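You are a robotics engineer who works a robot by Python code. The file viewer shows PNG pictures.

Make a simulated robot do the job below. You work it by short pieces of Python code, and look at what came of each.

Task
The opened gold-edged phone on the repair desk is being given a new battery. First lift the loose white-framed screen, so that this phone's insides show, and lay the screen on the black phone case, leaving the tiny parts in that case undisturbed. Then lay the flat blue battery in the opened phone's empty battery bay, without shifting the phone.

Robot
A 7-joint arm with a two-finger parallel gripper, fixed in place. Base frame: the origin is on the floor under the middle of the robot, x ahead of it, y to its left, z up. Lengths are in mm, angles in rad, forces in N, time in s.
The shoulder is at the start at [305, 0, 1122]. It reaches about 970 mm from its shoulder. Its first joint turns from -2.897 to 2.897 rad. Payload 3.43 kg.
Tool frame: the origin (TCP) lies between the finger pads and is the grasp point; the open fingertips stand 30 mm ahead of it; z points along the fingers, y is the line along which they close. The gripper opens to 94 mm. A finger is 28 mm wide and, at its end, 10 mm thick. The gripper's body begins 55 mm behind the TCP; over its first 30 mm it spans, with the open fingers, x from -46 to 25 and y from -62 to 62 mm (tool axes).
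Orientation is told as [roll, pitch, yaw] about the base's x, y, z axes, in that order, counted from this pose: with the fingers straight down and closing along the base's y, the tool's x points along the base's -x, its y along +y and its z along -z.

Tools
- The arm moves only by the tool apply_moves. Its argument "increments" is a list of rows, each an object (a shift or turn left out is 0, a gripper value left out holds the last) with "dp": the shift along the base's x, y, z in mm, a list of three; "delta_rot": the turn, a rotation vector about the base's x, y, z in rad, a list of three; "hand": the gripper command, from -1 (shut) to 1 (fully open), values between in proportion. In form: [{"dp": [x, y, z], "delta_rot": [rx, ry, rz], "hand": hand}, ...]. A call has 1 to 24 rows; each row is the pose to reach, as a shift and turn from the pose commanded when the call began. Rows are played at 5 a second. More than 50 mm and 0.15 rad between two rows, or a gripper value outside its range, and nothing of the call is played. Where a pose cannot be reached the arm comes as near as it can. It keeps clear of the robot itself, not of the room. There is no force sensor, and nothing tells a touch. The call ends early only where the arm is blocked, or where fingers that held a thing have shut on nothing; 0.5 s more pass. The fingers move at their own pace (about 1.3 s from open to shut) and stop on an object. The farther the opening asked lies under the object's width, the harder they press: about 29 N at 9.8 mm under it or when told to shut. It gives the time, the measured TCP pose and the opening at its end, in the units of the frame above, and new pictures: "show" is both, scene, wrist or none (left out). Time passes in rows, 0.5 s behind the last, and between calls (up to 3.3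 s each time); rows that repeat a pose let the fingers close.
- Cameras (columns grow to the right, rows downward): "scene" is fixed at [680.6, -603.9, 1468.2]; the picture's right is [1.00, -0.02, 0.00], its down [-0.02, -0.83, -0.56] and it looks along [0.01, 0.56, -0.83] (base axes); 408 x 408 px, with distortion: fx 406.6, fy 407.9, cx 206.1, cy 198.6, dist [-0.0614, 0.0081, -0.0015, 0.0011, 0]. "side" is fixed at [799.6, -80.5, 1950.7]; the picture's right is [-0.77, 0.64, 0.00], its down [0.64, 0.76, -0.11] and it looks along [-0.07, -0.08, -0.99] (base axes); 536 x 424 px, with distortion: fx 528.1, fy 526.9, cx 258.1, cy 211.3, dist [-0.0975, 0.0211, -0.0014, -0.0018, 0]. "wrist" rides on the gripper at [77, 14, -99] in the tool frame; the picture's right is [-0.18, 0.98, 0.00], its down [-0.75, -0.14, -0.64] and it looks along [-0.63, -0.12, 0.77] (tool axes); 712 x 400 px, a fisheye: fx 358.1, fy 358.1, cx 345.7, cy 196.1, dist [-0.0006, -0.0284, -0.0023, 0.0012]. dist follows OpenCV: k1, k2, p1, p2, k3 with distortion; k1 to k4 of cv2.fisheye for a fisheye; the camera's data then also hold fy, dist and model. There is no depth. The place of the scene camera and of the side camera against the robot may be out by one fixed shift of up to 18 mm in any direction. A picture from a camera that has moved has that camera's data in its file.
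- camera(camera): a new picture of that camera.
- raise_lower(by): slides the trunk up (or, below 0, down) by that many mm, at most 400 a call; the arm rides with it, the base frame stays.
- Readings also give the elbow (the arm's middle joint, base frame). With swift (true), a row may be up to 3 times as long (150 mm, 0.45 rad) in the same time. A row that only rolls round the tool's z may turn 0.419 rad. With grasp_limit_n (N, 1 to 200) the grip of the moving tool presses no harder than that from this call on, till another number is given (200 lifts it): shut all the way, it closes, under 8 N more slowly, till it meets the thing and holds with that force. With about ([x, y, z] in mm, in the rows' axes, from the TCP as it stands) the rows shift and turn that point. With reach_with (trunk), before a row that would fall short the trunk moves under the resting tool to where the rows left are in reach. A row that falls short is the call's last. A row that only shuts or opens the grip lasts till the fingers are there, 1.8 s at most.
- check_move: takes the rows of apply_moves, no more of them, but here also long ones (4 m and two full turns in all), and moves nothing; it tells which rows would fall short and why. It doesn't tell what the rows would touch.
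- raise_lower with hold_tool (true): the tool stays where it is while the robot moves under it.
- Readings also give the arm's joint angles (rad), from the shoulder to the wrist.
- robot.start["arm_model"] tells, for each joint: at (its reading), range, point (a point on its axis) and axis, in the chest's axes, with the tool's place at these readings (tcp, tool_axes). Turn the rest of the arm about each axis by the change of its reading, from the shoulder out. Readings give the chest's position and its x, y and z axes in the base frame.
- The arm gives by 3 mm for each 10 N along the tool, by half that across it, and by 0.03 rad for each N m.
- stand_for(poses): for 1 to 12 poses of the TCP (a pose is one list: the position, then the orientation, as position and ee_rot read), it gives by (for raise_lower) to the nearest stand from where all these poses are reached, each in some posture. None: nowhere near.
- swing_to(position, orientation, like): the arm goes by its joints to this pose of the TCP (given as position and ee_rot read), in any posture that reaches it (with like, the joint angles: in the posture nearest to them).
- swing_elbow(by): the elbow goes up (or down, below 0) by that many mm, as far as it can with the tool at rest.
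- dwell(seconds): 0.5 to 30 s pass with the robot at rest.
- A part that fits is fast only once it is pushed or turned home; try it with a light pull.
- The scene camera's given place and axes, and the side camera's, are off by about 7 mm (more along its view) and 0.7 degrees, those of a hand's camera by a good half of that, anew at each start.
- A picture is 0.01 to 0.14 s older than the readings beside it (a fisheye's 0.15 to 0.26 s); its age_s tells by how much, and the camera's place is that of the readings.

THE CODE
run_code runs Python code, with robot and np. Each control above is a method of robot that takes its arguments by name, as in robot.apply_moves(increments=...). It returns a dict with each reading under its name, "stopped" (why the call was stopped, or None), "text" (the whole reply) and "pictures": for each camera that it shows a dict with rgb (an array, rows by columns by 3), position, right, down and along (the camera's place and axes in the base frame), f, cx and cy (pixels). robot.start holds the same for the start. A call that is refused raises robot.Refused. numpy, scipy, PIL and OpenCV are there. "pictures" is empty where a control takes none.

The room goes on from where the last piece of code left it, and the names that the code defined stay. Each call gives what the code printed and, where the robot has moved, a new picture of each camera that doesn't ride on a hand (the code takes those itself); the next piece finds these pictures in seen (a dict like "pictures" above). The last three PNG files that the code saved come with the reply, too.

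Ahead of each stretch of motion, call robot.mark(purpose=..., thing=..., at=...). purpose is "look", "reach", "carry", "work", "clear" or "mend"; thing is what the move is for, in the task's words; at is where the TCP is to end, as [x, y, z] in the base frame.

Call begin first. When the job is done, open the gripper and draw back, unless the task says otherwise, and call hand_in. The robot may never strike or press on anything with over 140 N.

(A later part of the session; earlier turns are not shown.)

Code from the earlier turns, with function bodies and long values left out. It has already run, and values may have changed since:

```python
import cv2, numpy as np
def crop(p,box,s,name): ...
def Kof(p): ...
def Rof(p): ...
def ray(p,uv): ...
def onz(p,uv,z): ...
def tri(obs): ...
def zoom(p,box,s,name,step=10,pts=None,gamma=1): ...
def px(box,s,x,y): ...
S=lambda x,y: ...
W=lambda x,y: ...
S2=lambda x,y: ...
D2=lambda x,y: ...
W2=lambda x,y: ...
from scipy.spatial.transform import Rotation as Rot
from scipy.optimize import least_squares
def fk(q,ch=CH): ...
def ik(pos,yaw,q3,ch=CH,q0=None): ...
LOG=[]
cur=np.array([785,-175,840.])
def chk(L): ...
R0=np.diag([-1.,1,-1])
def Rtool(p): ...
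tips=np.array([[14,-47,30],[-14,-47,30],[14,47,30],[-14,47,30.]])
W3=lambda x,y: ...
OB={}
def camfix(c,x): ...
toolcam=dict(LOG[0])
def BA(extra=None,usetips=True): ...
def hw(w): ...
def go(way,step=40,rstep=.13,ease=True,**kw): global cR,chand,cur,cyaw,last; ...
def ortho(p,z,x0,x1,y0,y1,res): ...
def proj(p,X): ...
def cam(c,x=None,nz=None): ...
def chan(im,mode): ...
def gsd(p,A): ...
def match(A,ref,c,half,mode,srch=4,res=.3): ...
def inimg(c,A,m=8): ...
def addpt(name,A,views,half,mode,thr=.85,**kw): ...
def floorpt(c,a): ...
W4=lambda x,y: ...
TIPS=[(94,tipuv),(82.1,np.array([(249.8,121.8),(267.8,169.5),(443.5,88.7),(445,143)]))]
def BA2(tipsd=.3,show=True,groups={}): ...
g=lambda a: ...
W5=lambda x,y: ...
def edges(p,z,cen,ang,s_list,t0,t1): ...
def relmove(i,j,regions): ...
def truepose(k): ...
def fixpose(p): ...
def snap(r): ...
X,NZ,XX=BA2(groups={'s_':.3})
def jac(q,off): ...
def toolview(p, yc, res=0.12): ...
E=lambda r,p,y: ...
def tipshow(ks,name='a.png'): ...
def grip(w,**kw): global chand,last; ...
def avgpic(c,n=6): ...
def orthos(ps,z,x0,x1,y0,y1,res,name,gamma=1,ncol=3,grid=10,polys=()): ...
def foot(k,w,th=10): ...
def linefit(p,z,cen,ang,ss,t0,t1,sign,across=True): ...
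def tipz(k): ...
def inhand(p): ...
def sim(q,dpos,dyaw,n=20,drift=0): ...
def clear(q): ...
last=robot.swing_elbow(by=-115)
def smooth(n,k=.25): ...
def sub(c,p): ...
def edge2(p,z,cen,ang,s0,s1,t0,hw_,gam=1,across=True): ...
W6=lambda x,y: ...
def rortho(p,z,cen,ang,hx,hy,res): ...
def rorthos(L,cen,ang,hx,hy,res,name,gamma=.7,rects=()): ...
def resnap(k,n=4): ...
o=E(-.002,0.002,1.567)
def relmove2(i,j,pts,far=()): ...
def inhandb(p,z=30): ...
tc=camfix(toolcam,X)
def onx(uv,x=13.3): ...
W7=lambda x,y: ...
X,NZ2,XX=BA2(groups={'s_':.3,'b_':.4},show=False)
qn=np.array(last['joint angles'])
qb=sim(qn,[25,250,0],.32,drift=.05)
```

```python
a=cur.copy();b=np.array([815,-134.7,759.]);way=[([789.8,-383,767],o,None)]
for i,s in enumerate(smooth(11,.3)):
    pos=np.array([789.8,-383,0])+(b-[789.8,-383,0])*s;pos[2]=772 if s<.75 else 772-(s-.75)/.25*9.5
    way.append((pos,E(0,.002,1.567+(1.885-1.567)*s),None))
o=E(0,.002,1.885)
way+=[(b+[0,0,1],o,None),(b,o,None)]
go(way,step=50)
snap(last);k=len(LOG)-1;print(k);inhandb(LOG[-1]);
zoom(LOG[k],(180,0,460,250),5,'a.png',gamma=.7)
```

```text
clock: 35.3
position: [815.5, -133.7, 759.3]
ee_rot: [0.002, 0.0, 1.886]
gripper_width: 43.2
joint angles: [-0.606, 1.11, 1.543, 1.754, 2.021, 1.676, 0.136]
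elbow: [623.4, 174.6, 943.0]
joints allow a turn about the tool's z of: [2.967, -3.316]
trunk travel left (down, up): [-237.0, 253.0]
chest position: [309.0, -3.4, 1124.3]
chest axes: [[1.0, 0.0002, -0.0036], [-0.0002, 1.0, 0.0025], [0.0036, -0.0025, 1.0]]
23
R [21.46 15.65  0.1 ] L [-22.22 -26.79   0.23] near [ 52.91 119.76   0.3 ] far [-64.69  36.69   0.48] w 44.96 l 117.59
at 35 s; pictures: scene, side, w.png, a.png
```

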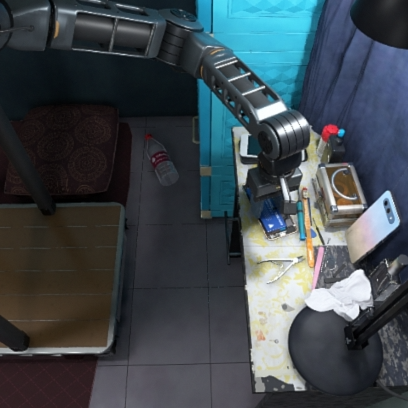

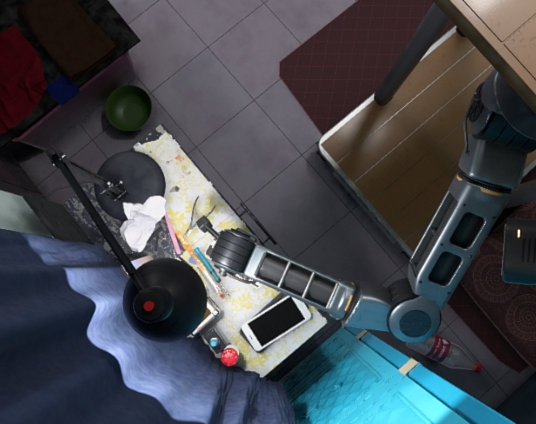

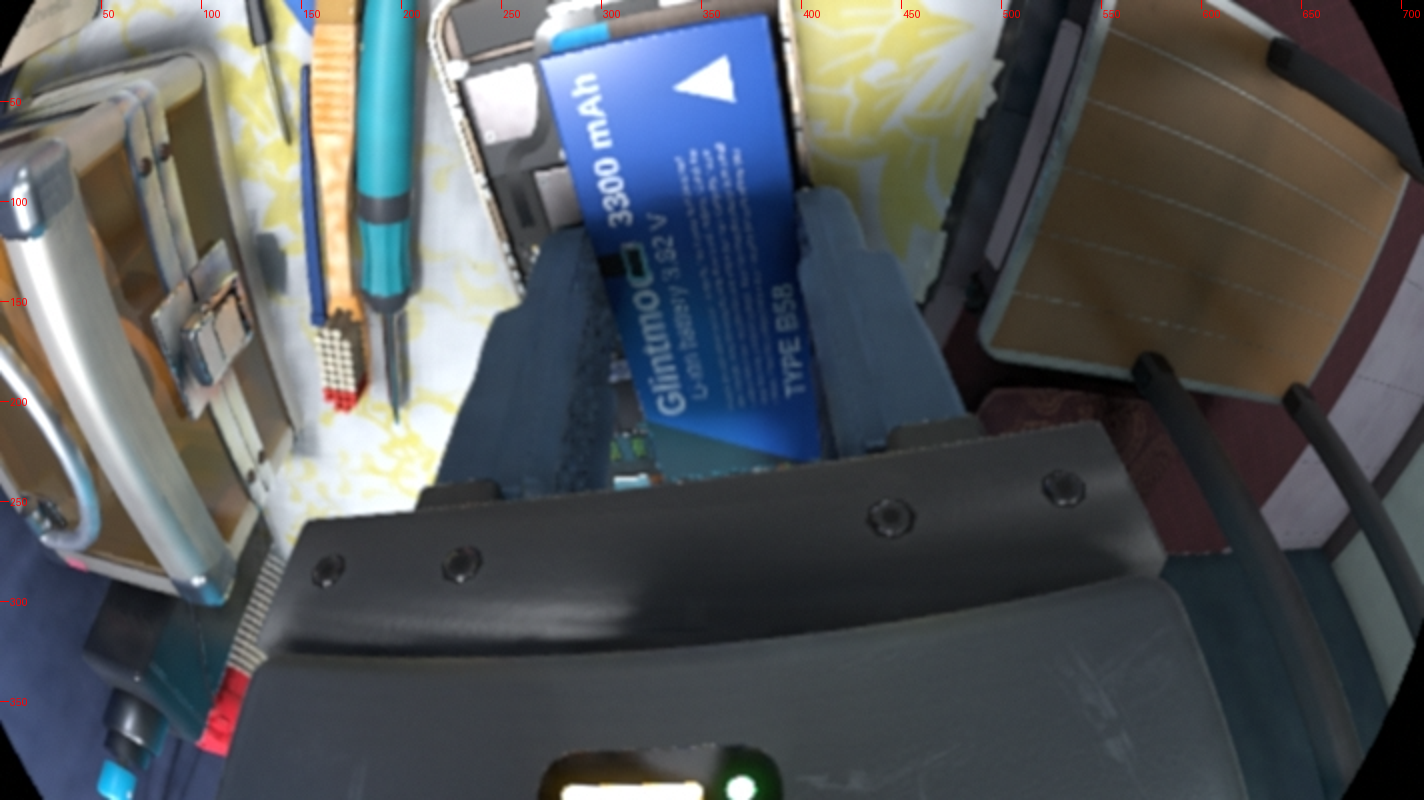

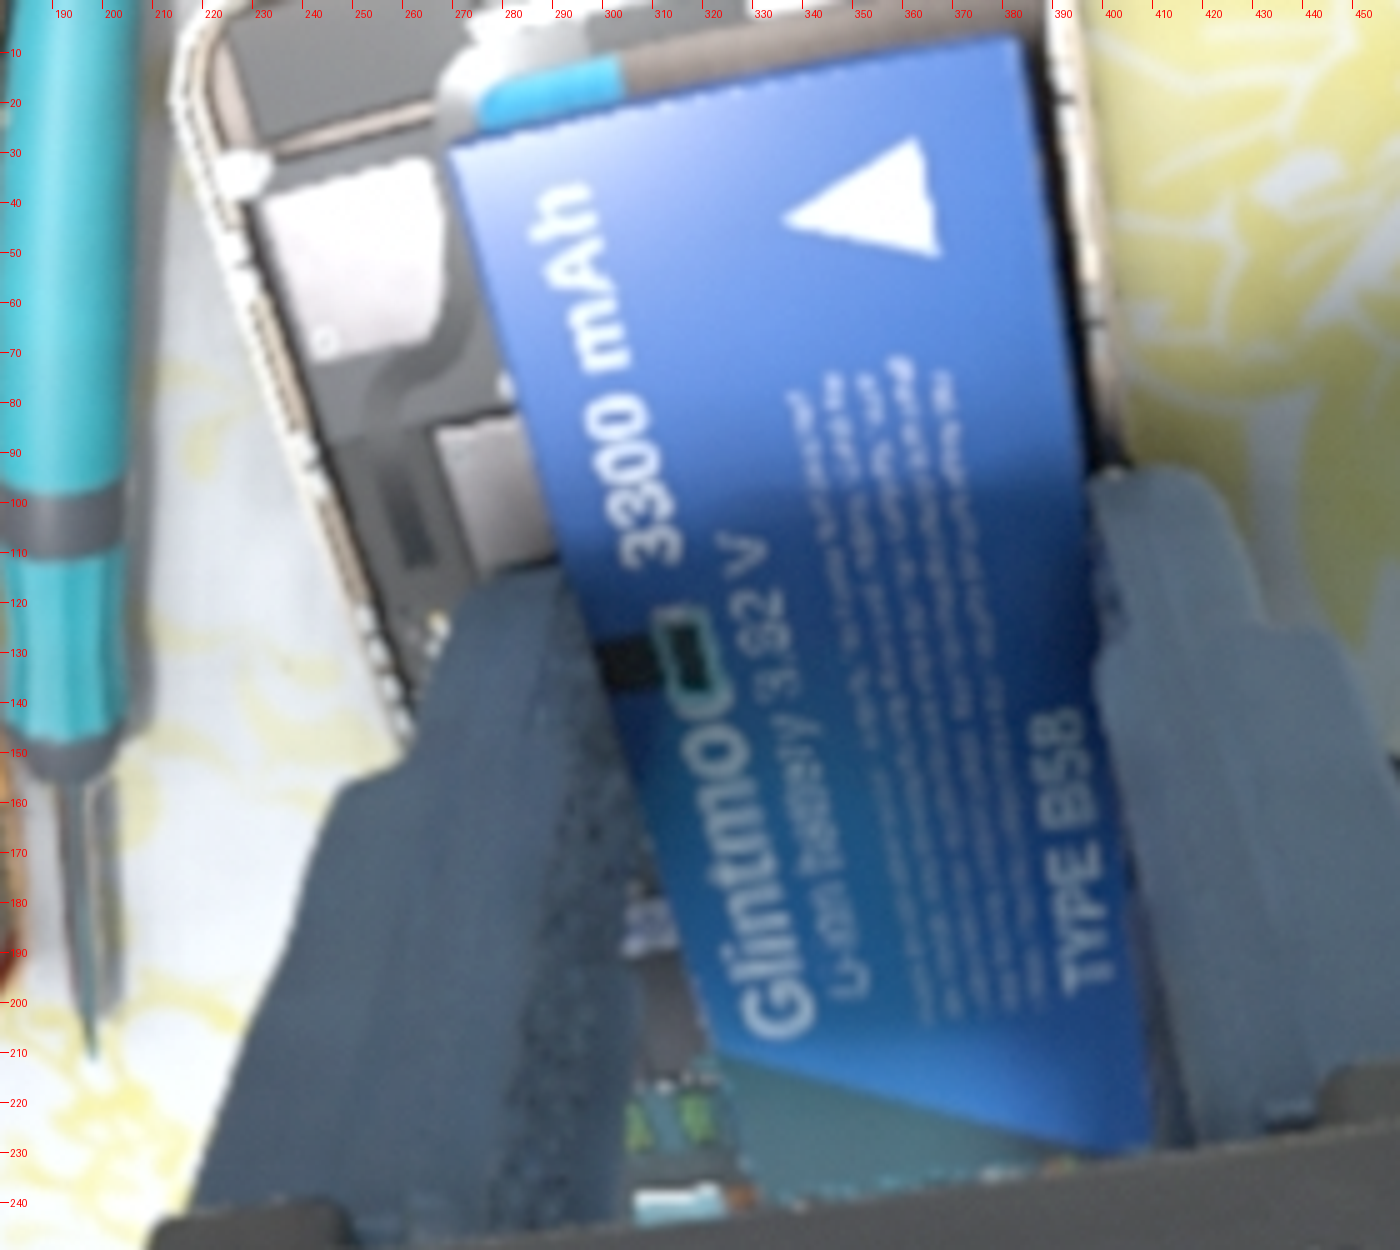

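```python
import inspect
SIG={c:np.array([.6,.6,.6,.002,.002,.002]) for c in range(60)}
for c in(1,2,3,14,15,17,20): SIG[c]=np.array([1,1.3,1.5,.003,.003,.006])
SIG[19]=np.array([1,5,1.5,.003,.003,.003])
def BA3(groups={'s_':.3,'b_':.4}):
    keys=[k for k in OB if len(OB[k])>=2]
    X0=np.array([XX[k] if k in XX else tri([(cam(c),u) for c,u in OB[k].items()])[0] for k in keys])
    cams=list({c for k in keys for c in OB[k]}); wc=sorted(c for c in cams if not isinstance(c,str))
    idx={c:[i for i,k in enumerate(keys) if c in OB[k]] for c in cams}
    uv={c:np.array([OB[keys[i]][c] for i in idx[c]]) for c in cams}
    di=[i for i,k in enumerate(keys) if k.startswith('_d') or k=='spot'];fi=[i for i,k in enumerate(keys) if k.startswith('_f')]
    gi=[([i for i,k in enumerate(keys) if k.startswith(g)],s) for g,s in groups.items()]
    n0=24+6*len(wc)
    def f(v):
        x=v[:24];nz=dict(zip(wc,v[24:n0].reshape(-1,6)));Y=v[n0:].reshape(-1,3)
        r=[x[:3]/3,x[3:6]/.005,x[6:9]/5,x[9:12]/.008,x[12:15]/5,x[15:18]/.008,x[18:21]/9,x[21:22]/1.,x[22:23]/.3]
        for c in wc: r.append(nz[c]/SIG[c])
        for c in cams: r.append((proj(cam(c,x,nz),Y[idx[c]])-uv[c]).ravel()/(.3 if isinstance(c,str) else .4))
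        for w,u in TIPS:
            t=tips.copy();t[:,0]*=(14+x[21])/14;t[:,1]*=w/94;t[:,2]+=x[22]
            r.append(((proj(camfix(toolcam,x),t)-u)/np.array([[.7,.7],[.7,2],[.7,.7],[.7,2]])).ravel())
        r+=[(Y[di,2]-x[23])/.15,Y[fi,2]/1.]
        for g_,s in gi: r.append((Y[g_,2]-Y[g_,2].mean())/s)
        return np.concatenate(r)
    s=least_squares(f,np.r_[X,np.concatenate([NZ.get(c,np.zeros(6)) for c in wc]),X0.ravel()],x_scale='jac',loss='soft_l1',f_scale=1.5,max_nfev=25)
    x=s.x[:24];print('cost',s.cost,len(s.fun)-len(s.x),x[:3],x[3:6]*1000,x[21:]);nz=dict(zip(wc,s.x[24:n0].reshape(-1,6)))
    for c in wc: print(c,nz[c][:3],nz[c][3:]*1000)
    return x,nz,dict(zip(keys,s.x[n0:].reshape(-1,3)))
for u in [(420,15),(450,20),(475,25),(430,45),(460,55),(440,75),(125,60),(145,30),(215,215),(190,225),(165,228),(210,160)]:
    A=onz(cam(23),u,X[23])[0];print(u,addpt('_d23%d_%d'%u,A,[23,17,14,15]+([1,2,3] if u[0]<350 else []),4.5,'y',thr=.88),end=';')
for n,(u,z) in {'p_shA':((244,68),721.5),'p_shA2':((262,34),721.5),'p_ws':((229,35),721.5),'p_shB':((268,86),721.5),'p_dark':((261,105),721),'p_cam2':((308,238),721.5)}.items():
    print(n,addpt(n,onz(cam(23),u,z)[0],[23,17],3,'g',thr=.85))
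OB['p_bluecorner']={23:px((180,0),5,617,54),17:W6(372,200)}
OB['p_glue1'];X,NZ2,XX=BA3();NZ.update(NZ2);NZ[18]=NZ[17]
for k in XX:
    if k[:2] in('p_',):print(k,XX[k])
R_,L_,N_,F_=inhandb(LOG[21])
BAT=np.array([[N_[0]-.1,-R_[0],30],[N_[0]-.1,-L_[0],30],[F_[0],-L_[0],30],[F_[0],-R_[0],30]])
e_=np.array([np.cos(1.885),np.sin(1.885),0]);n_=np.array([np.sin(1.885),-np.cos(1.885),0])
def batfoot(k):
    t,e=truepose(k);Rt=Rot.from_euler('xyz',e/1000).as_matrix()@R0;c=t+BAT@Rt.T-[818,-127,0];print(t,e);return np.c_[c@n_,c@e_,c[:,2]]
bf=batfoot(23);print(bf)
zf=XX['p_glue2'][2]
rorthos([(cam(18),zf),(cam(14),zf),(cam(23),zf)],(818,-127),1.885,42,82,.16,'a.png',rects=[(bf[1:3,0].mean(),bf[[0,3],0].mean(),bf[:2,1].mean(),bf[2:,1].mean())])
```

```text
(420, 15) [17, 23];(450, 20) [17, 14, 15, 23];(475, 25) [17, 14, 15, 23];(430, 45) [17, 14, 15, 23];(460, 55) [17, 14, 15, 23];(440, 75) [17, 14, 15, 23];(125, 60) [17, 1, 2, 3, 23];(145, 30) [17, 1, 2, 3, 23];(215, 215) [1, 23];(190, 225) [14, 23];(165, 228) None;(210, 160) [15, 2, 3, 23];p_shA [17, 23]
p_shA2 [17, 23]
p_ws [17, 23]
p_shB [17, 23]
p_dark [17, 23]
p_cam2 None
cost 185.82170544966053 735 [-0.9  -1.4  -4.01] [10.22  0.68 -0.03] [ -0.77   0.02 716.79]
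0 [-0.22  0.7  -0.46] [-1.93 -0.98  0.26]
1 [ 0.48 -0.05 -0.84] [-0.6  -0.4   0.27]
2 [-0.4  -0.91 -0.07] [-1.69  3.38 -3.69]
3 [ 0.53 -0.52  0.52] [-0.16  0.72  0.29]
4 [ 0.13 -0.91  0.3 ] [ 0.45 -1.5  -0.18]
14 [-0.64  0.48 -0.48] [ 0.55 -0.63  4.21]
15 [-0.22  1.64  1.3 ] [-0.89  0.74 -0.38]
17 [-1.37 -0.51 -1.92] [-0.03  4.06 -7.03]
19 [ 0.48  5.86 -0.01] [ 2.12 -0.74 -0.02]
20 [0.15 0.21 0.3 ] [ 1.31 -2.3   2.53]
23 [ 0.37 -0.01  0.3 ] [-0.57  0.68  1.41]
p_glue1 [ 824.36 -162.5   718.43]
p_glue2 [ 811.8  -127.17  718.6 ]
p_logo [ 801.83 -100.57  718.47]
p_logo2 [801.55 -88.5  718.43]
p_label [835.17 -93.85 720.94]
p_conn [ 844.07 -130.    720.48]
p_sim [ 838.16 -126.6   720.66]
p_flex [800.31 -66.76 719.17]
p_cam [824.12 -51.51 721.  ]
p_blue [ 842.11 -172.86  719.35]
p_shA [ 863.49 -155.1   721.77]
p_shA2 [ 856.06 -170.93  722.63]
p_ws [ 870.46 -169.27  720.55]
p_shB [ 852.9  -147.38  721.53]
p_dark [ 853.48 -144.28  733.38]
p_bluecorner [ 841.1  -180.39  715.63]
R [21.64  0.32  0.08] L [-21.42   2.69   0.06] near [50.89 -1.51  0.03] far [-64.42  -0.1    0.12] w 42.99 l 115.31
[ 815.98 -133.76  759.55] [   0.27    0.74 1887.21]
[[ 17.73 -56.56 729.59]
 [-25.33 -56.65 729.6 ]
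 [-25.58  58.55 729.51]
 [ 17.48  58.65 729.5 ]]
at 35 s; pictures: a.png
```

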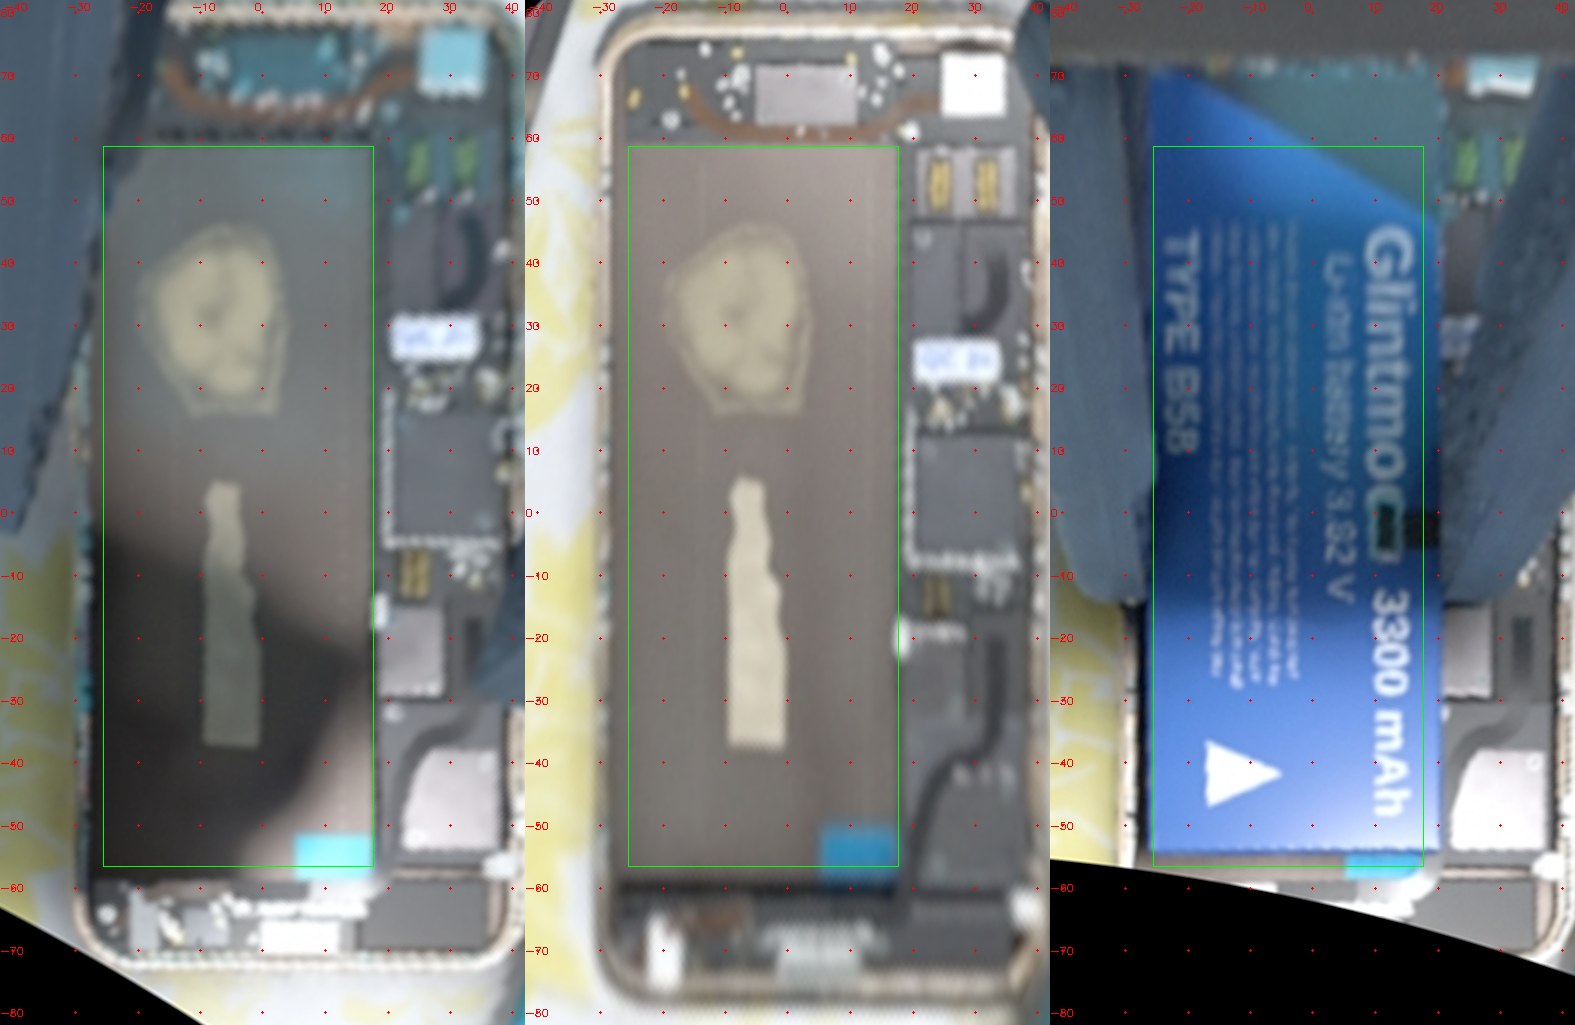

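```python
def prof(p,z,a0,a1,b0,b1,axis,st=.4):
    a=np.arange(a0,a1,st);b=np.arange(b0,b1,st)
    uv=proj(p,np.array([818,-127,z])+a[None,:,None]*n_+b[:,None,None]*e_).astype(np.float32).reshape(len(b),len(a),2)
    v=cv2.remap(p['rgb'].astype(np.float32),uv[...,0],uv[...,1],cv2.INTER_CUBIC)[...,0].mean(0 if axis=='a' else 1)
    print(' '.join('%.1f:%d'%(t,x) for t,x in zip(a if axis=='a' else b,v)))
print('right wall foot')
for c,b in((18,(-48,-35)),(18,(-5,15)),(18,(32,48)),(14,(-45,-30)),(14,(-5,15)),(14,(32,55))): print(c,b,end=' ');prof(cam(c),718.5,15.4,20,*b,'a')
print('left rim z723')
for c,b in((18,(-55,-40)),(18,(0,20)),(14,(-45,-30)),(14,(-5,15)),(14,(35,55)),(23,(-55,-25))): print(c,b,end=' ');prof(cam(c),722.7,-31.4,-26,*b,'a')
print('far');prof(cam(18),718.5,-15,12,57,63.5,'b');prof(cam(14),720.7,-22,12,57,63.5,'b')
print('near');prof(cam(14),718.5,-22,0,-64,-56,'b');prof(cam(18),721.5,6,15,-62,-56,'b');prof(cam(18),721.5,-22,-15,-62,-56,'b');prof(cam(23),721.5,6,15,-62,-56,'b');prof(cam(23),721.5,-2,4,-62,-56,'b')
```

```text
right wall foot
18 (-48, -35) 15.4:135 15.8:138 16.2:140 16.6:139 17.0:131 17.4:113 17.8:90 18.2:72 18.6:72 19.0:85 19.4:97 19.8:104
18 (-5, 15) 15.4:94 15.8:93 16.2:91 16.6:86 17.0:77 17.4:67 17.8:59 18.2:59 18.6:70 19.0:90 19.4:111 19.8:124
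18 (32, 48) 15.4:78 15.8:78 16.2:77 16.6:74 17.0:69 17.4:62 17.8:55 18.2:51 18.6:49 19.0:48 19.4:48 19.8:49
14 (-45, -30) 15.4:84 15.8:84 16.2:83 16.6:80 17.0:75 17.4:69 17.8:64 18.2:64 18.6:69 19.0:74 19.4:78 19.8:80
14 (-5, 15) 15.4:97 15.8:97 16.2:96 16.6:93 17.0:86 17.4:76 17.8:70 18.2:78 18.6:102 19.0:127 19.4:140 19.8:132
14 (32, 55) 15.4:131 15.8:131 16.2:131 16.6:129 17.0:120 17.4:105 17.8:90 18.2:82 18.6:80 19.0:78 19.4:76 19.8:77
left rim z723
18 (-55, -40) -31.4:73 -31.0:70 -30.6:64 -30.2:56 -29.8:53 -29.4:53 -29.0:50 -28.6:39 -28.2:25 -27.8:16 -27.4:13 -27.0:13 -26.6:14 -26.2:14
18 (0, 20) -31.4:71 -31.0:76 -30.6:78 -30.2:76 -29.8:74 -29.4:72 -29.0:70 -28.6:65 -28.2:59 -27.8:54 -27.4:52 -27.0:53 -26.6:54 -26.2:55
14 (-45, -30) -31.4:195 -31.0:184 -30.6:168 -30.2:148 -29.8:131 -29.4:120 -29.0:111 -28.6:100 -28.2:86 -27.8:75 -27.4:71 -27.0:72 -26.6:74 -26.2:76
14 (-5, 15) -31.4:192 -31.0:185 -30.6:173 -30.2:160 -29.8:150 -29.4:145 -29.0:141 -28.6:131 -28.2:111 -27.8:90 -27.4:78 -27.0:77 -26.6:80 -26.2:82
14 (35, 55) -31.4:192 -31.0:187 -30.6:181 -30.2:177 -29.8:172 -29.4:168 -29.0:170 -28.6:172 -28.2:158 -27.8:127 -27.4:100 -27.0:94 -26.6:97 -26.2:100
23 (-55, -25) -31.4:153 -31.0:153 -30.6:167 -30.2:182 -29.8:191 -29.4:203 -29.0:211 -28.6:186 -28.2:123 -27.8:56 -27.4:16 -27.0:8 -26.6:12 -26.2:28
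far
57.0:73 57.4:73 57.8:72 58.2:69 58.6:65 59.0:58 59.4:51 59.8:43 60.2:38 60.6:37 61.0:39 61.4:43 61.8:48 62.2:53 62.6:57 63.0:62 63.4:67
57.0:130 57.4:131 57.8:131 58.2:131 58.6:132 59.0:133 59.4:132 59.8:130 60.2:123 60.6:114 61.0:105 61.4:101 61.8:102 62.2:103 62.6:104 63.0:106 63.4:111
near
-64.0:64 -63.6:59 -63.2:55 -62.8:50 -62.4:45 -62.0:40 -61.6:35 -61.2:30 -60.8:26 -60.4:24 -60.0:25 -59.6:30 -59.2:36 -58.8:44 -58.4:52 -58.0:59 -57.6:65 -57.2:70 -56.8:73 -56.4:75
-62.0:231 -61.6:229 -61.2:227 -60.8:223 -60.4:217 -60.0:209 -59.6:198 -59.2:186 -58.8:175 -58.4:165 -58.0:157 -57.6:153 -57.2:150 -56.8:148 -56.4:146
-62.0:109 -61.6:100 -61.2:91 -60.8:78 -60.4:62 -60.0:46 -59.6:34 -59.2:27 -58.8:23 -58.4:22 -58.0:22 -57.6:22 -57.2:22 -56.8:22 -56.4:22
-62.0:215 -61.6:213 -61.2:210 -60.8:208 -60.4:205 -60.0:201 -59.6:188 -59.2:166 -58.8:140 -58.4:115 -58.0:95 -57.6:81 -57.2:71 -56.8:64 -56.4:60
-62.0:126 -61.6:126 -61.2:125 -60.8:123 -60.4:120 -60.0:119 -59.6:127 -59.2:148 -58.8:165 -58.4:167 -58.0:162 -57.6:154 -57.2:144 -56.8:135 -56.4:126
at 35 s; pictures: none, as the robot has not moved
```

```python
o=E(0,.002,1.883)
go([([813.8,-135.8,757.2],o,None),([813.8,-135.8,756.2],o,None),([813.8,-135.8,755.9],o,None)])
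snap(last);k=len(LOG)-1;print(k)
REG4=[((218,5,268,112),721.3),((410,5,490,85),716.8),((110,20,150,75),717.5),((160,205,222,235),716.8),((500,10,700,195),150)]
relmove(23,k,REG4);bf=batfoot(k);print(bf,bf.mean(0))
zoom(LOG[k],(180,0,460,250),5,'a.png',gamma=.7)
```

```text
clock: 36.0
position: [813.8, -135.9, 757.4]
ee_rot: [0.002, 0.0, 1.886]
gripper_width: 43.2
joint angles: [-0.604, 1.107, 1.546, 1.756, 2.025, 1.672, 0.134]
elbow: [624.7, 172.1, 942.6]
joints allow a turn about the tool's z of: [2.967, -3.316]
trunk travel left (down, up): [-237.0, 253.0]
chest position: [309.0, -3.4, 1124.3]
chest axes: [[1.0, 0.0, -0.0036], [0.0, 1.0, 0.0025], [0.0036, -0.0025, 1.0]]
24
n 43 med 0.12070035435887405 corr [ 0.69  0.81 -0.1 ] [0.33 1.55 1.44]
23 [ 815.98 -133.76  759.55] [   0.27    0.74 1887.21]
24 [ 814.7  -135.03  757.32] [   0.22    0.46 1886.63]
[ 814.7  -135.03  757.32] [   0.22    0.46 1886.63]
[[ 16.09 -57.38 727.34]
 [-26.96 -57.45 727.35]
 [-27.15  57.76 727.3 ]
 [ 15.91  57.83 727.29]] [ -5.53   0.19 727.32]
at 36 s; pictures: scene, side, w.png, a.png
```

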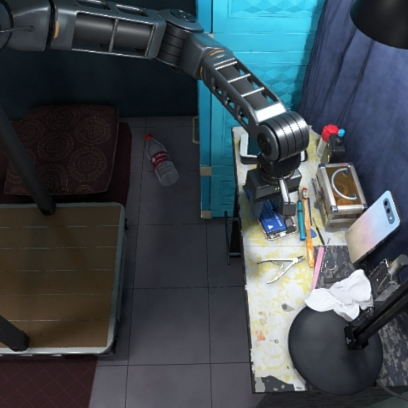

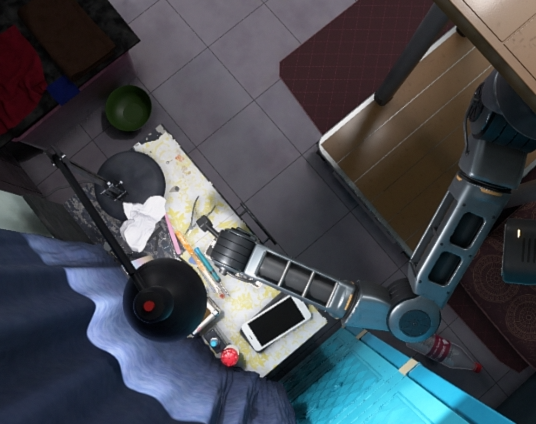

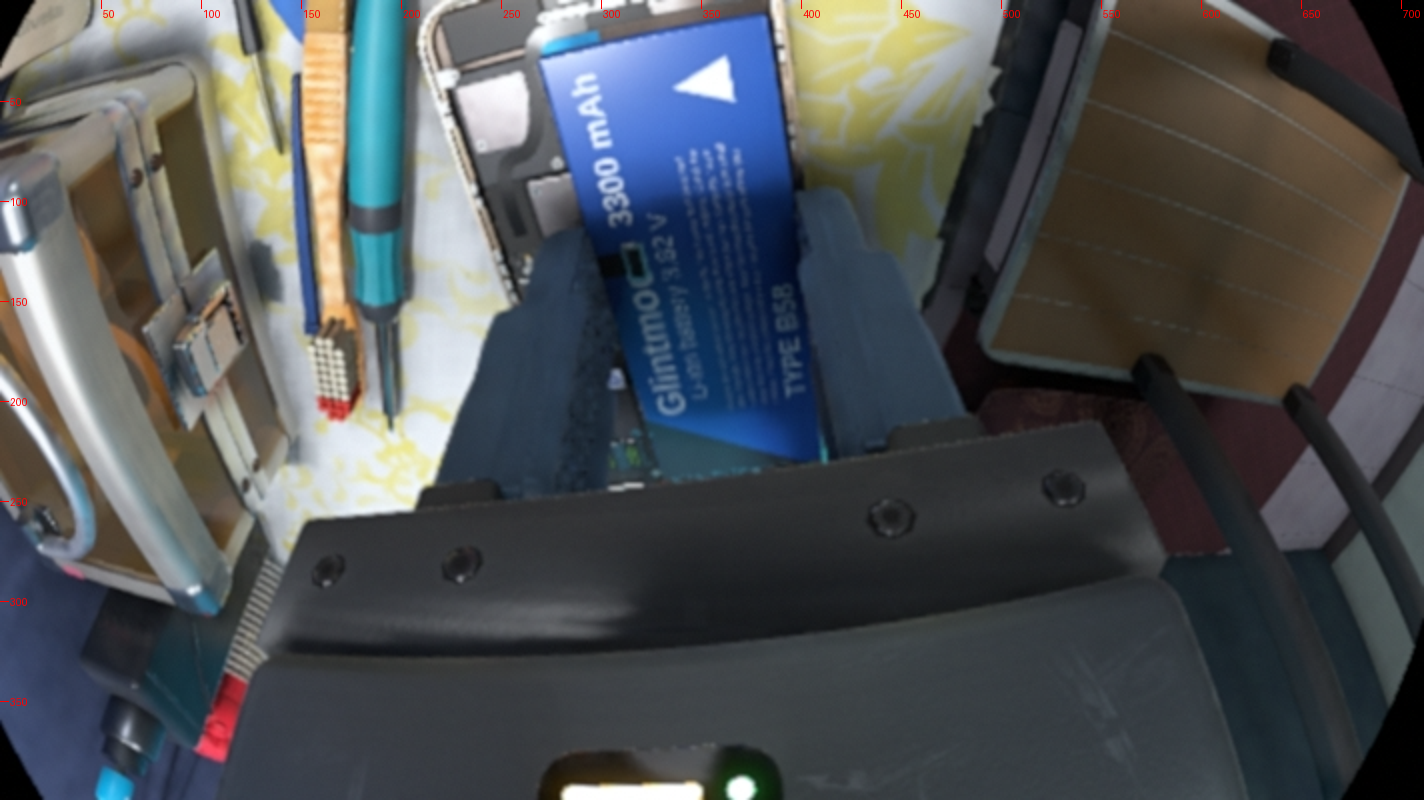

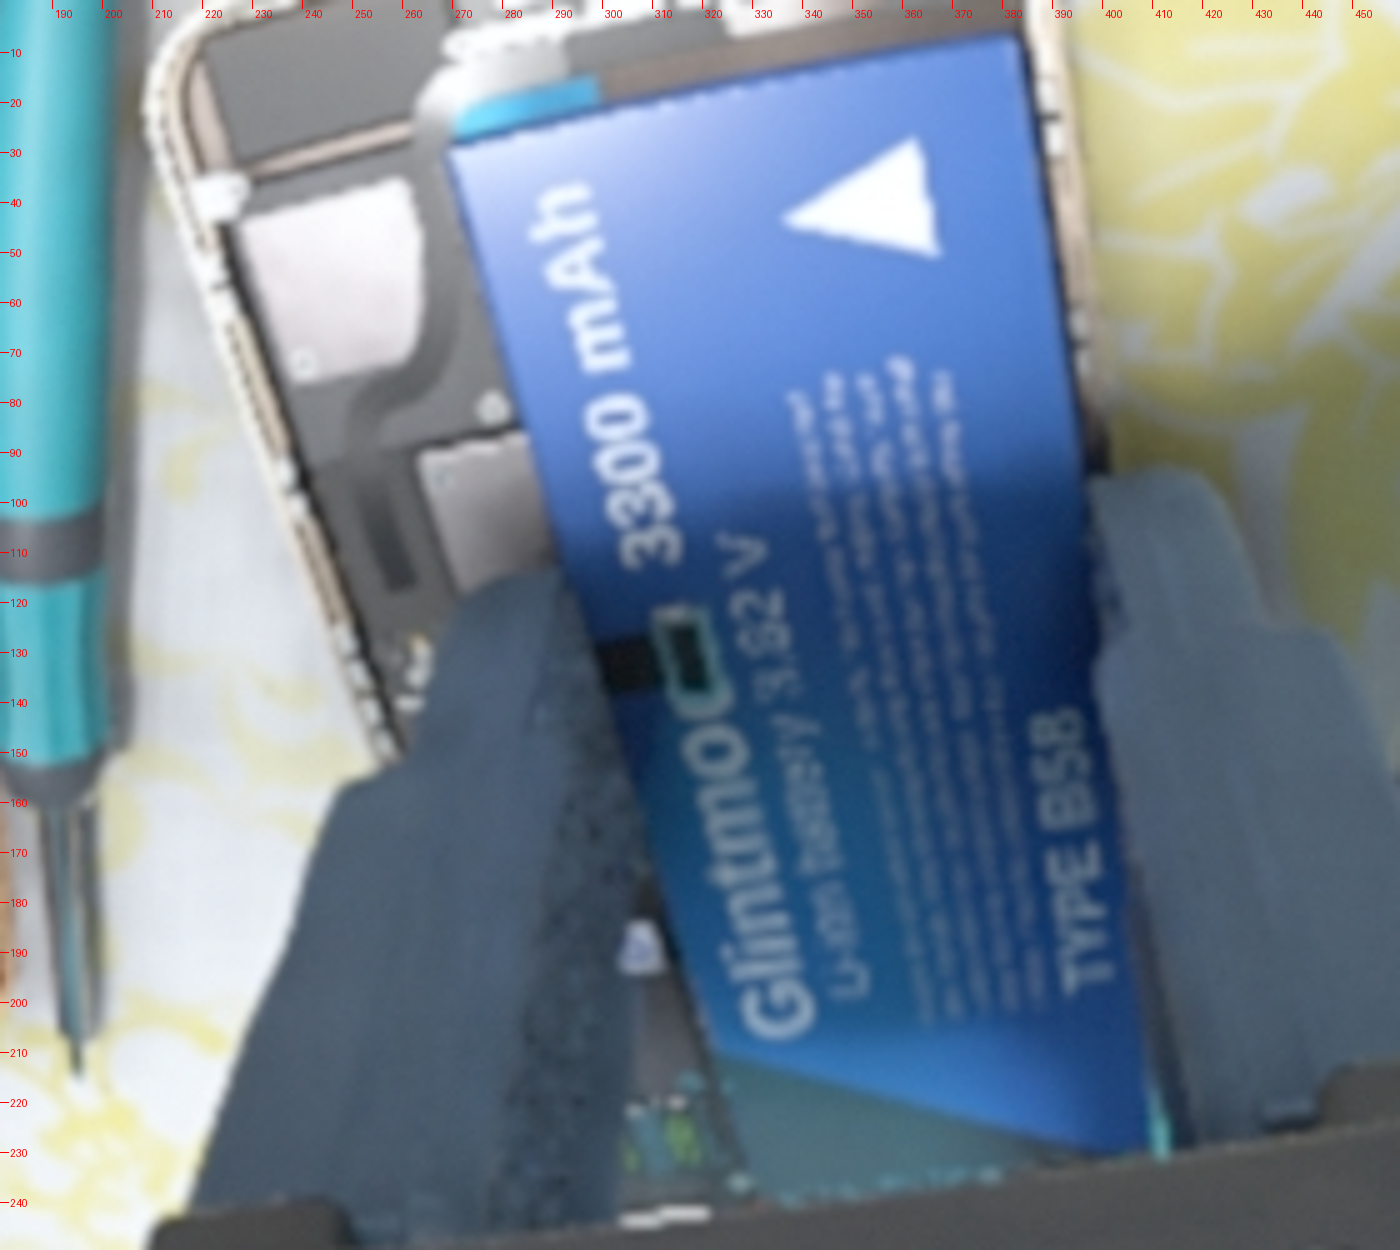

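```python
go([([813.8,-135.8,754.8],o,None)])
snap(last);k=len(LOG)-1;print(k)
relmove(24,k,REG4);bf=batfoot(k);print(bf,bf.mean(0))
```

```text
clock: 36.4
position: [811.9, -134.3, 755.2]
ee_rot: [0.003, 0.0, 1.886]
gripper_width: 43.2
joint angles: [-0.606, 1.105, 1.548, 1.756, 2.026, 1.67, 0.134]
elbow: [623.8, 170.8, 943.1]
joints allow a turn about the tool's z of: [2.967, -3.316]
trunk travel left (down, up): [-237.0, 253.0]
chest position: [309.0, -3.4, 1124.3]
chest axes: [[1.0, 0.0, -0.0036], [0.0, 1.0, 0.0025], [0.0036, -0.0025, 1.0]]
25
n 47 med 0.08121927797549233 corr [ 2.3  -1.56  0.82] [-0.4   1.87  1.61]
24 [ 814.7  -135.03  757.32] [   0.22    0.46 1886.63]
25 [ 814.45 -135.87  755.99] [   0.68    0.48 1886.53]
[ 814.45 -135.87  755.99] [   0.68    0.48 1886.53]
[[ 15.59 -58.1  726.  ]
 [-27.47 -58.17 726.02]
 [-27.65  57.04 725.97]
 [ 15.41  57.1  725.94]] [ -6.03  -0.53 725.98]
at 36 s; pictures: scene, side, w.png
```

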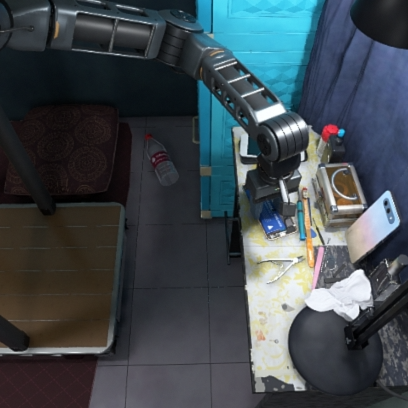

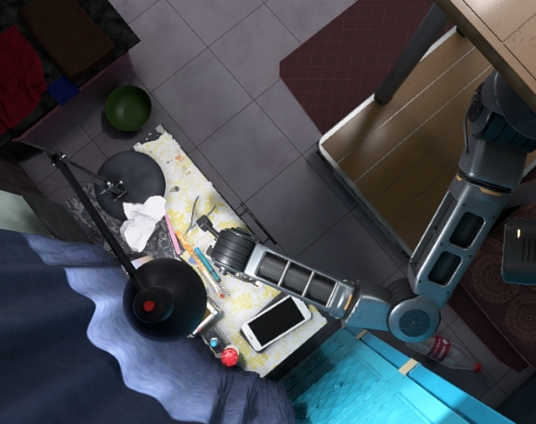

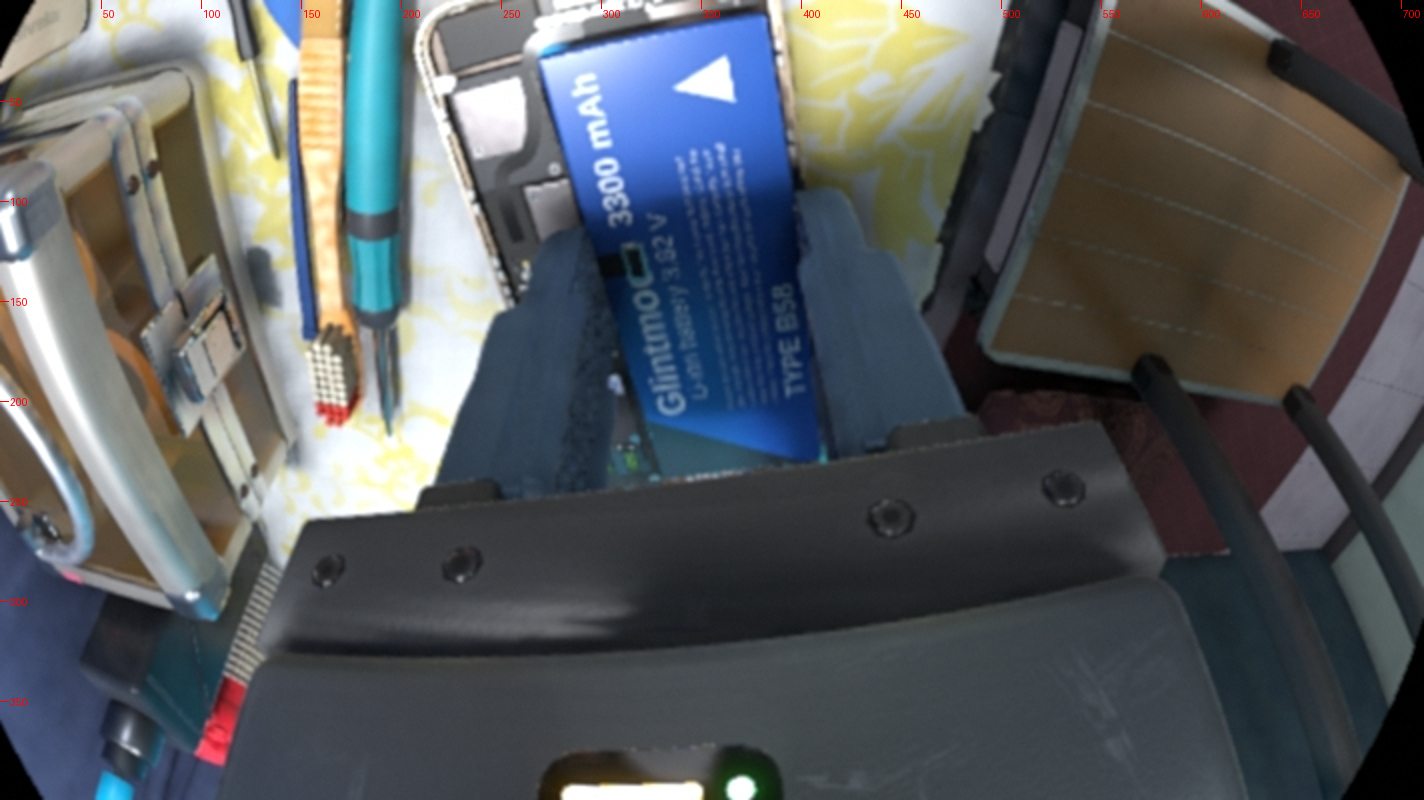

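```python
go([([814.05,-135.0,754.8],o,None)])
snap(last);k=len(LOG)-1;print(k)
relmove(24,k,REG4);bf=batfoot(k);print(bf,bf.mean(0))
```

```text
clock: 36.8
position: [812.2, -134.1, 755.1]
ee_rot: [0.003, 0.0, 1.886]
gripper_width: 43.2
joint angles: [-0.606, 1.105, 1.548, 1.754, 2.026, 1.67, 0.136]
elbow: [625.8, 174.5, 941.3]
joints allow a turn about the tool's z of: [2.967, -3.316]
trunk travel left (down, up): [-237.0, 253.0]
chest position: [308.9, -3.4, 1124.4]
chest axes: [[1.0, 0.0, -0.0035], [0.0, 1.0, 0.0025], [0.0035, -0.0025, 1.0]]
26
n 48 med 0.11844517626344953 corr [ 1.86 -1.52 -0.13] [-0.33  2.21  1.96]
24 [ 814.7  -135.03  757.32] [   0.22    0.46 1886.63]
26 [ 814.37 -135.62  754.94] [   0.85    0.55 1886.54]
[ 814.37 -135.62  754.94] [   0.85    0.55 1886.54]
[[ 15.57 -57.84 724.95]
 [-27.49 -57.91 724.98]
 [-27.66  57.3  724.92]
 [ 15.4   57.37 724.88]] [ -6.04  -0.27 724.93]
at 37 s; pictures: scene, side, w.png
```

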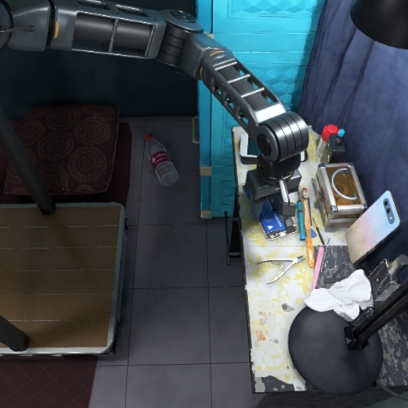

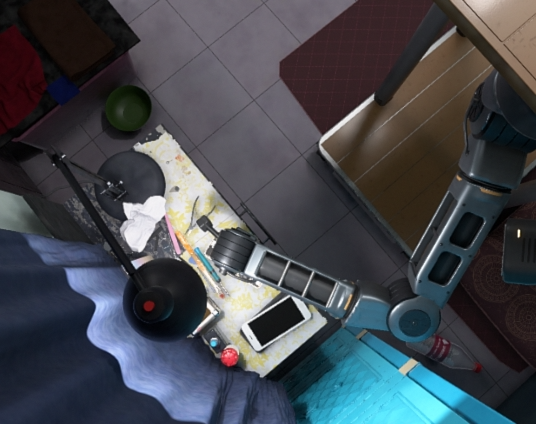

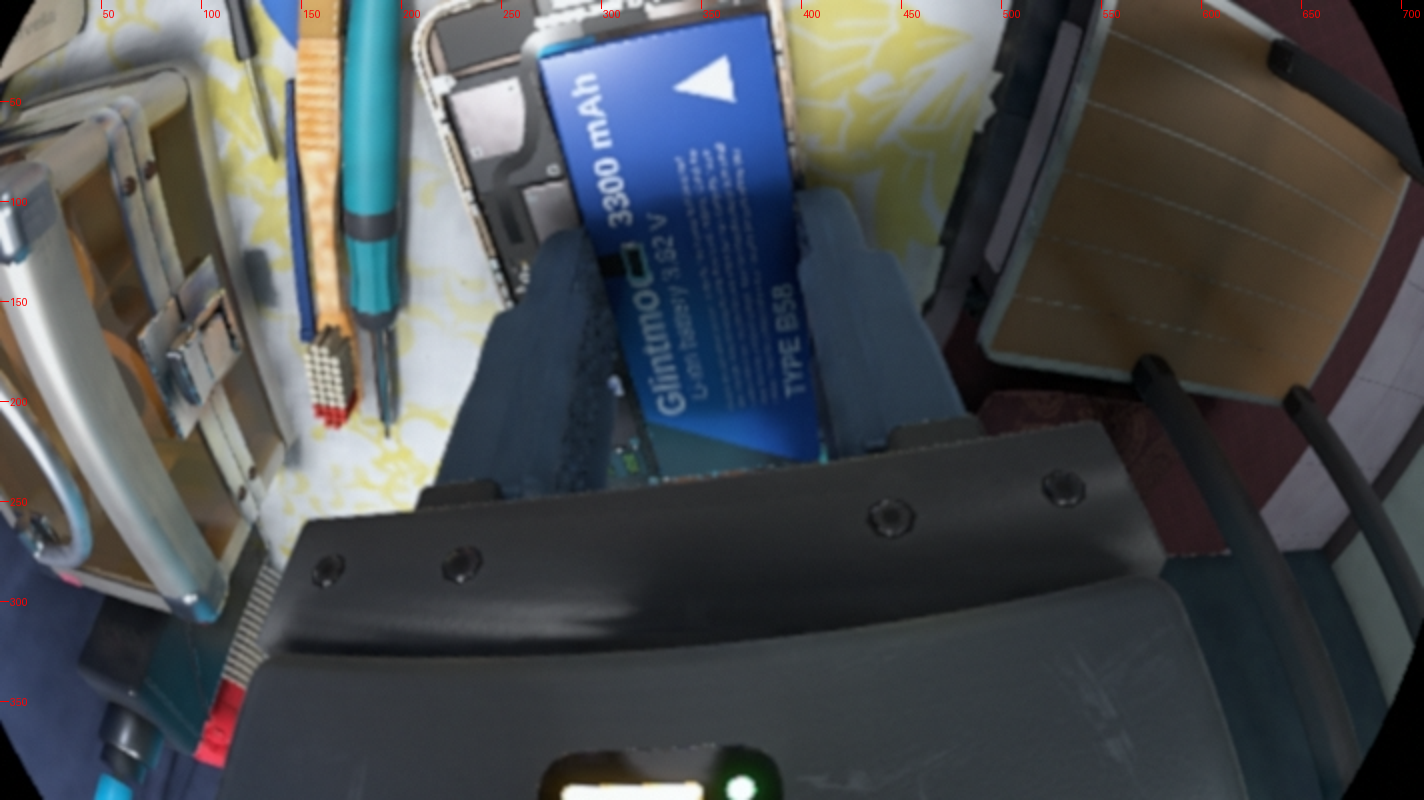

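```python
robot.mark(purpose='clear',thing='flat blue battery',at=[760,-190,850])
grip(49)
snap(last);k=len(LOG)-1;print(k)
relmove(26,k,REG4)
zoom(LOG[k],(180,0,460,250),5,'a.png',gamma=.7)
```

```text
clock: 37.4
position: [814.4, -134.3, 756.0]
ee_rot: [-0.002, 0.003, 1.89]
gripper_width: 48.8
joint angles: [-0.607, 1.105, 1.548, 1.756, 2.03, 1.667, 0.134]
elbow: [622.0, 174.7, 944.7]
joints allow a turn about the tool's z of: [2.967, -3.316]
trunk travel left (down, up): [-237.0, 253.0]
chest position: [308.9, -3.4, 1124.4]
chest axes: [[1.0, 0.0, -0.0035], [0.0, 1.0, 0.0025], [0.0035, -0.0025, 1.0]]
27
n 43 med 0.13583576188031543 corr [ 0.33 -1.32 -0.72] [-0.18  3.02 -0.52]
26 [ 814.37 -135.62  754.94] [   0.85    0.55 1886.54]
27 [ 815.12 -135.59  755.27] [  -3.88    3.1  1886.33]
at 37 s; pictures: scene, side, w.png, a.png
```

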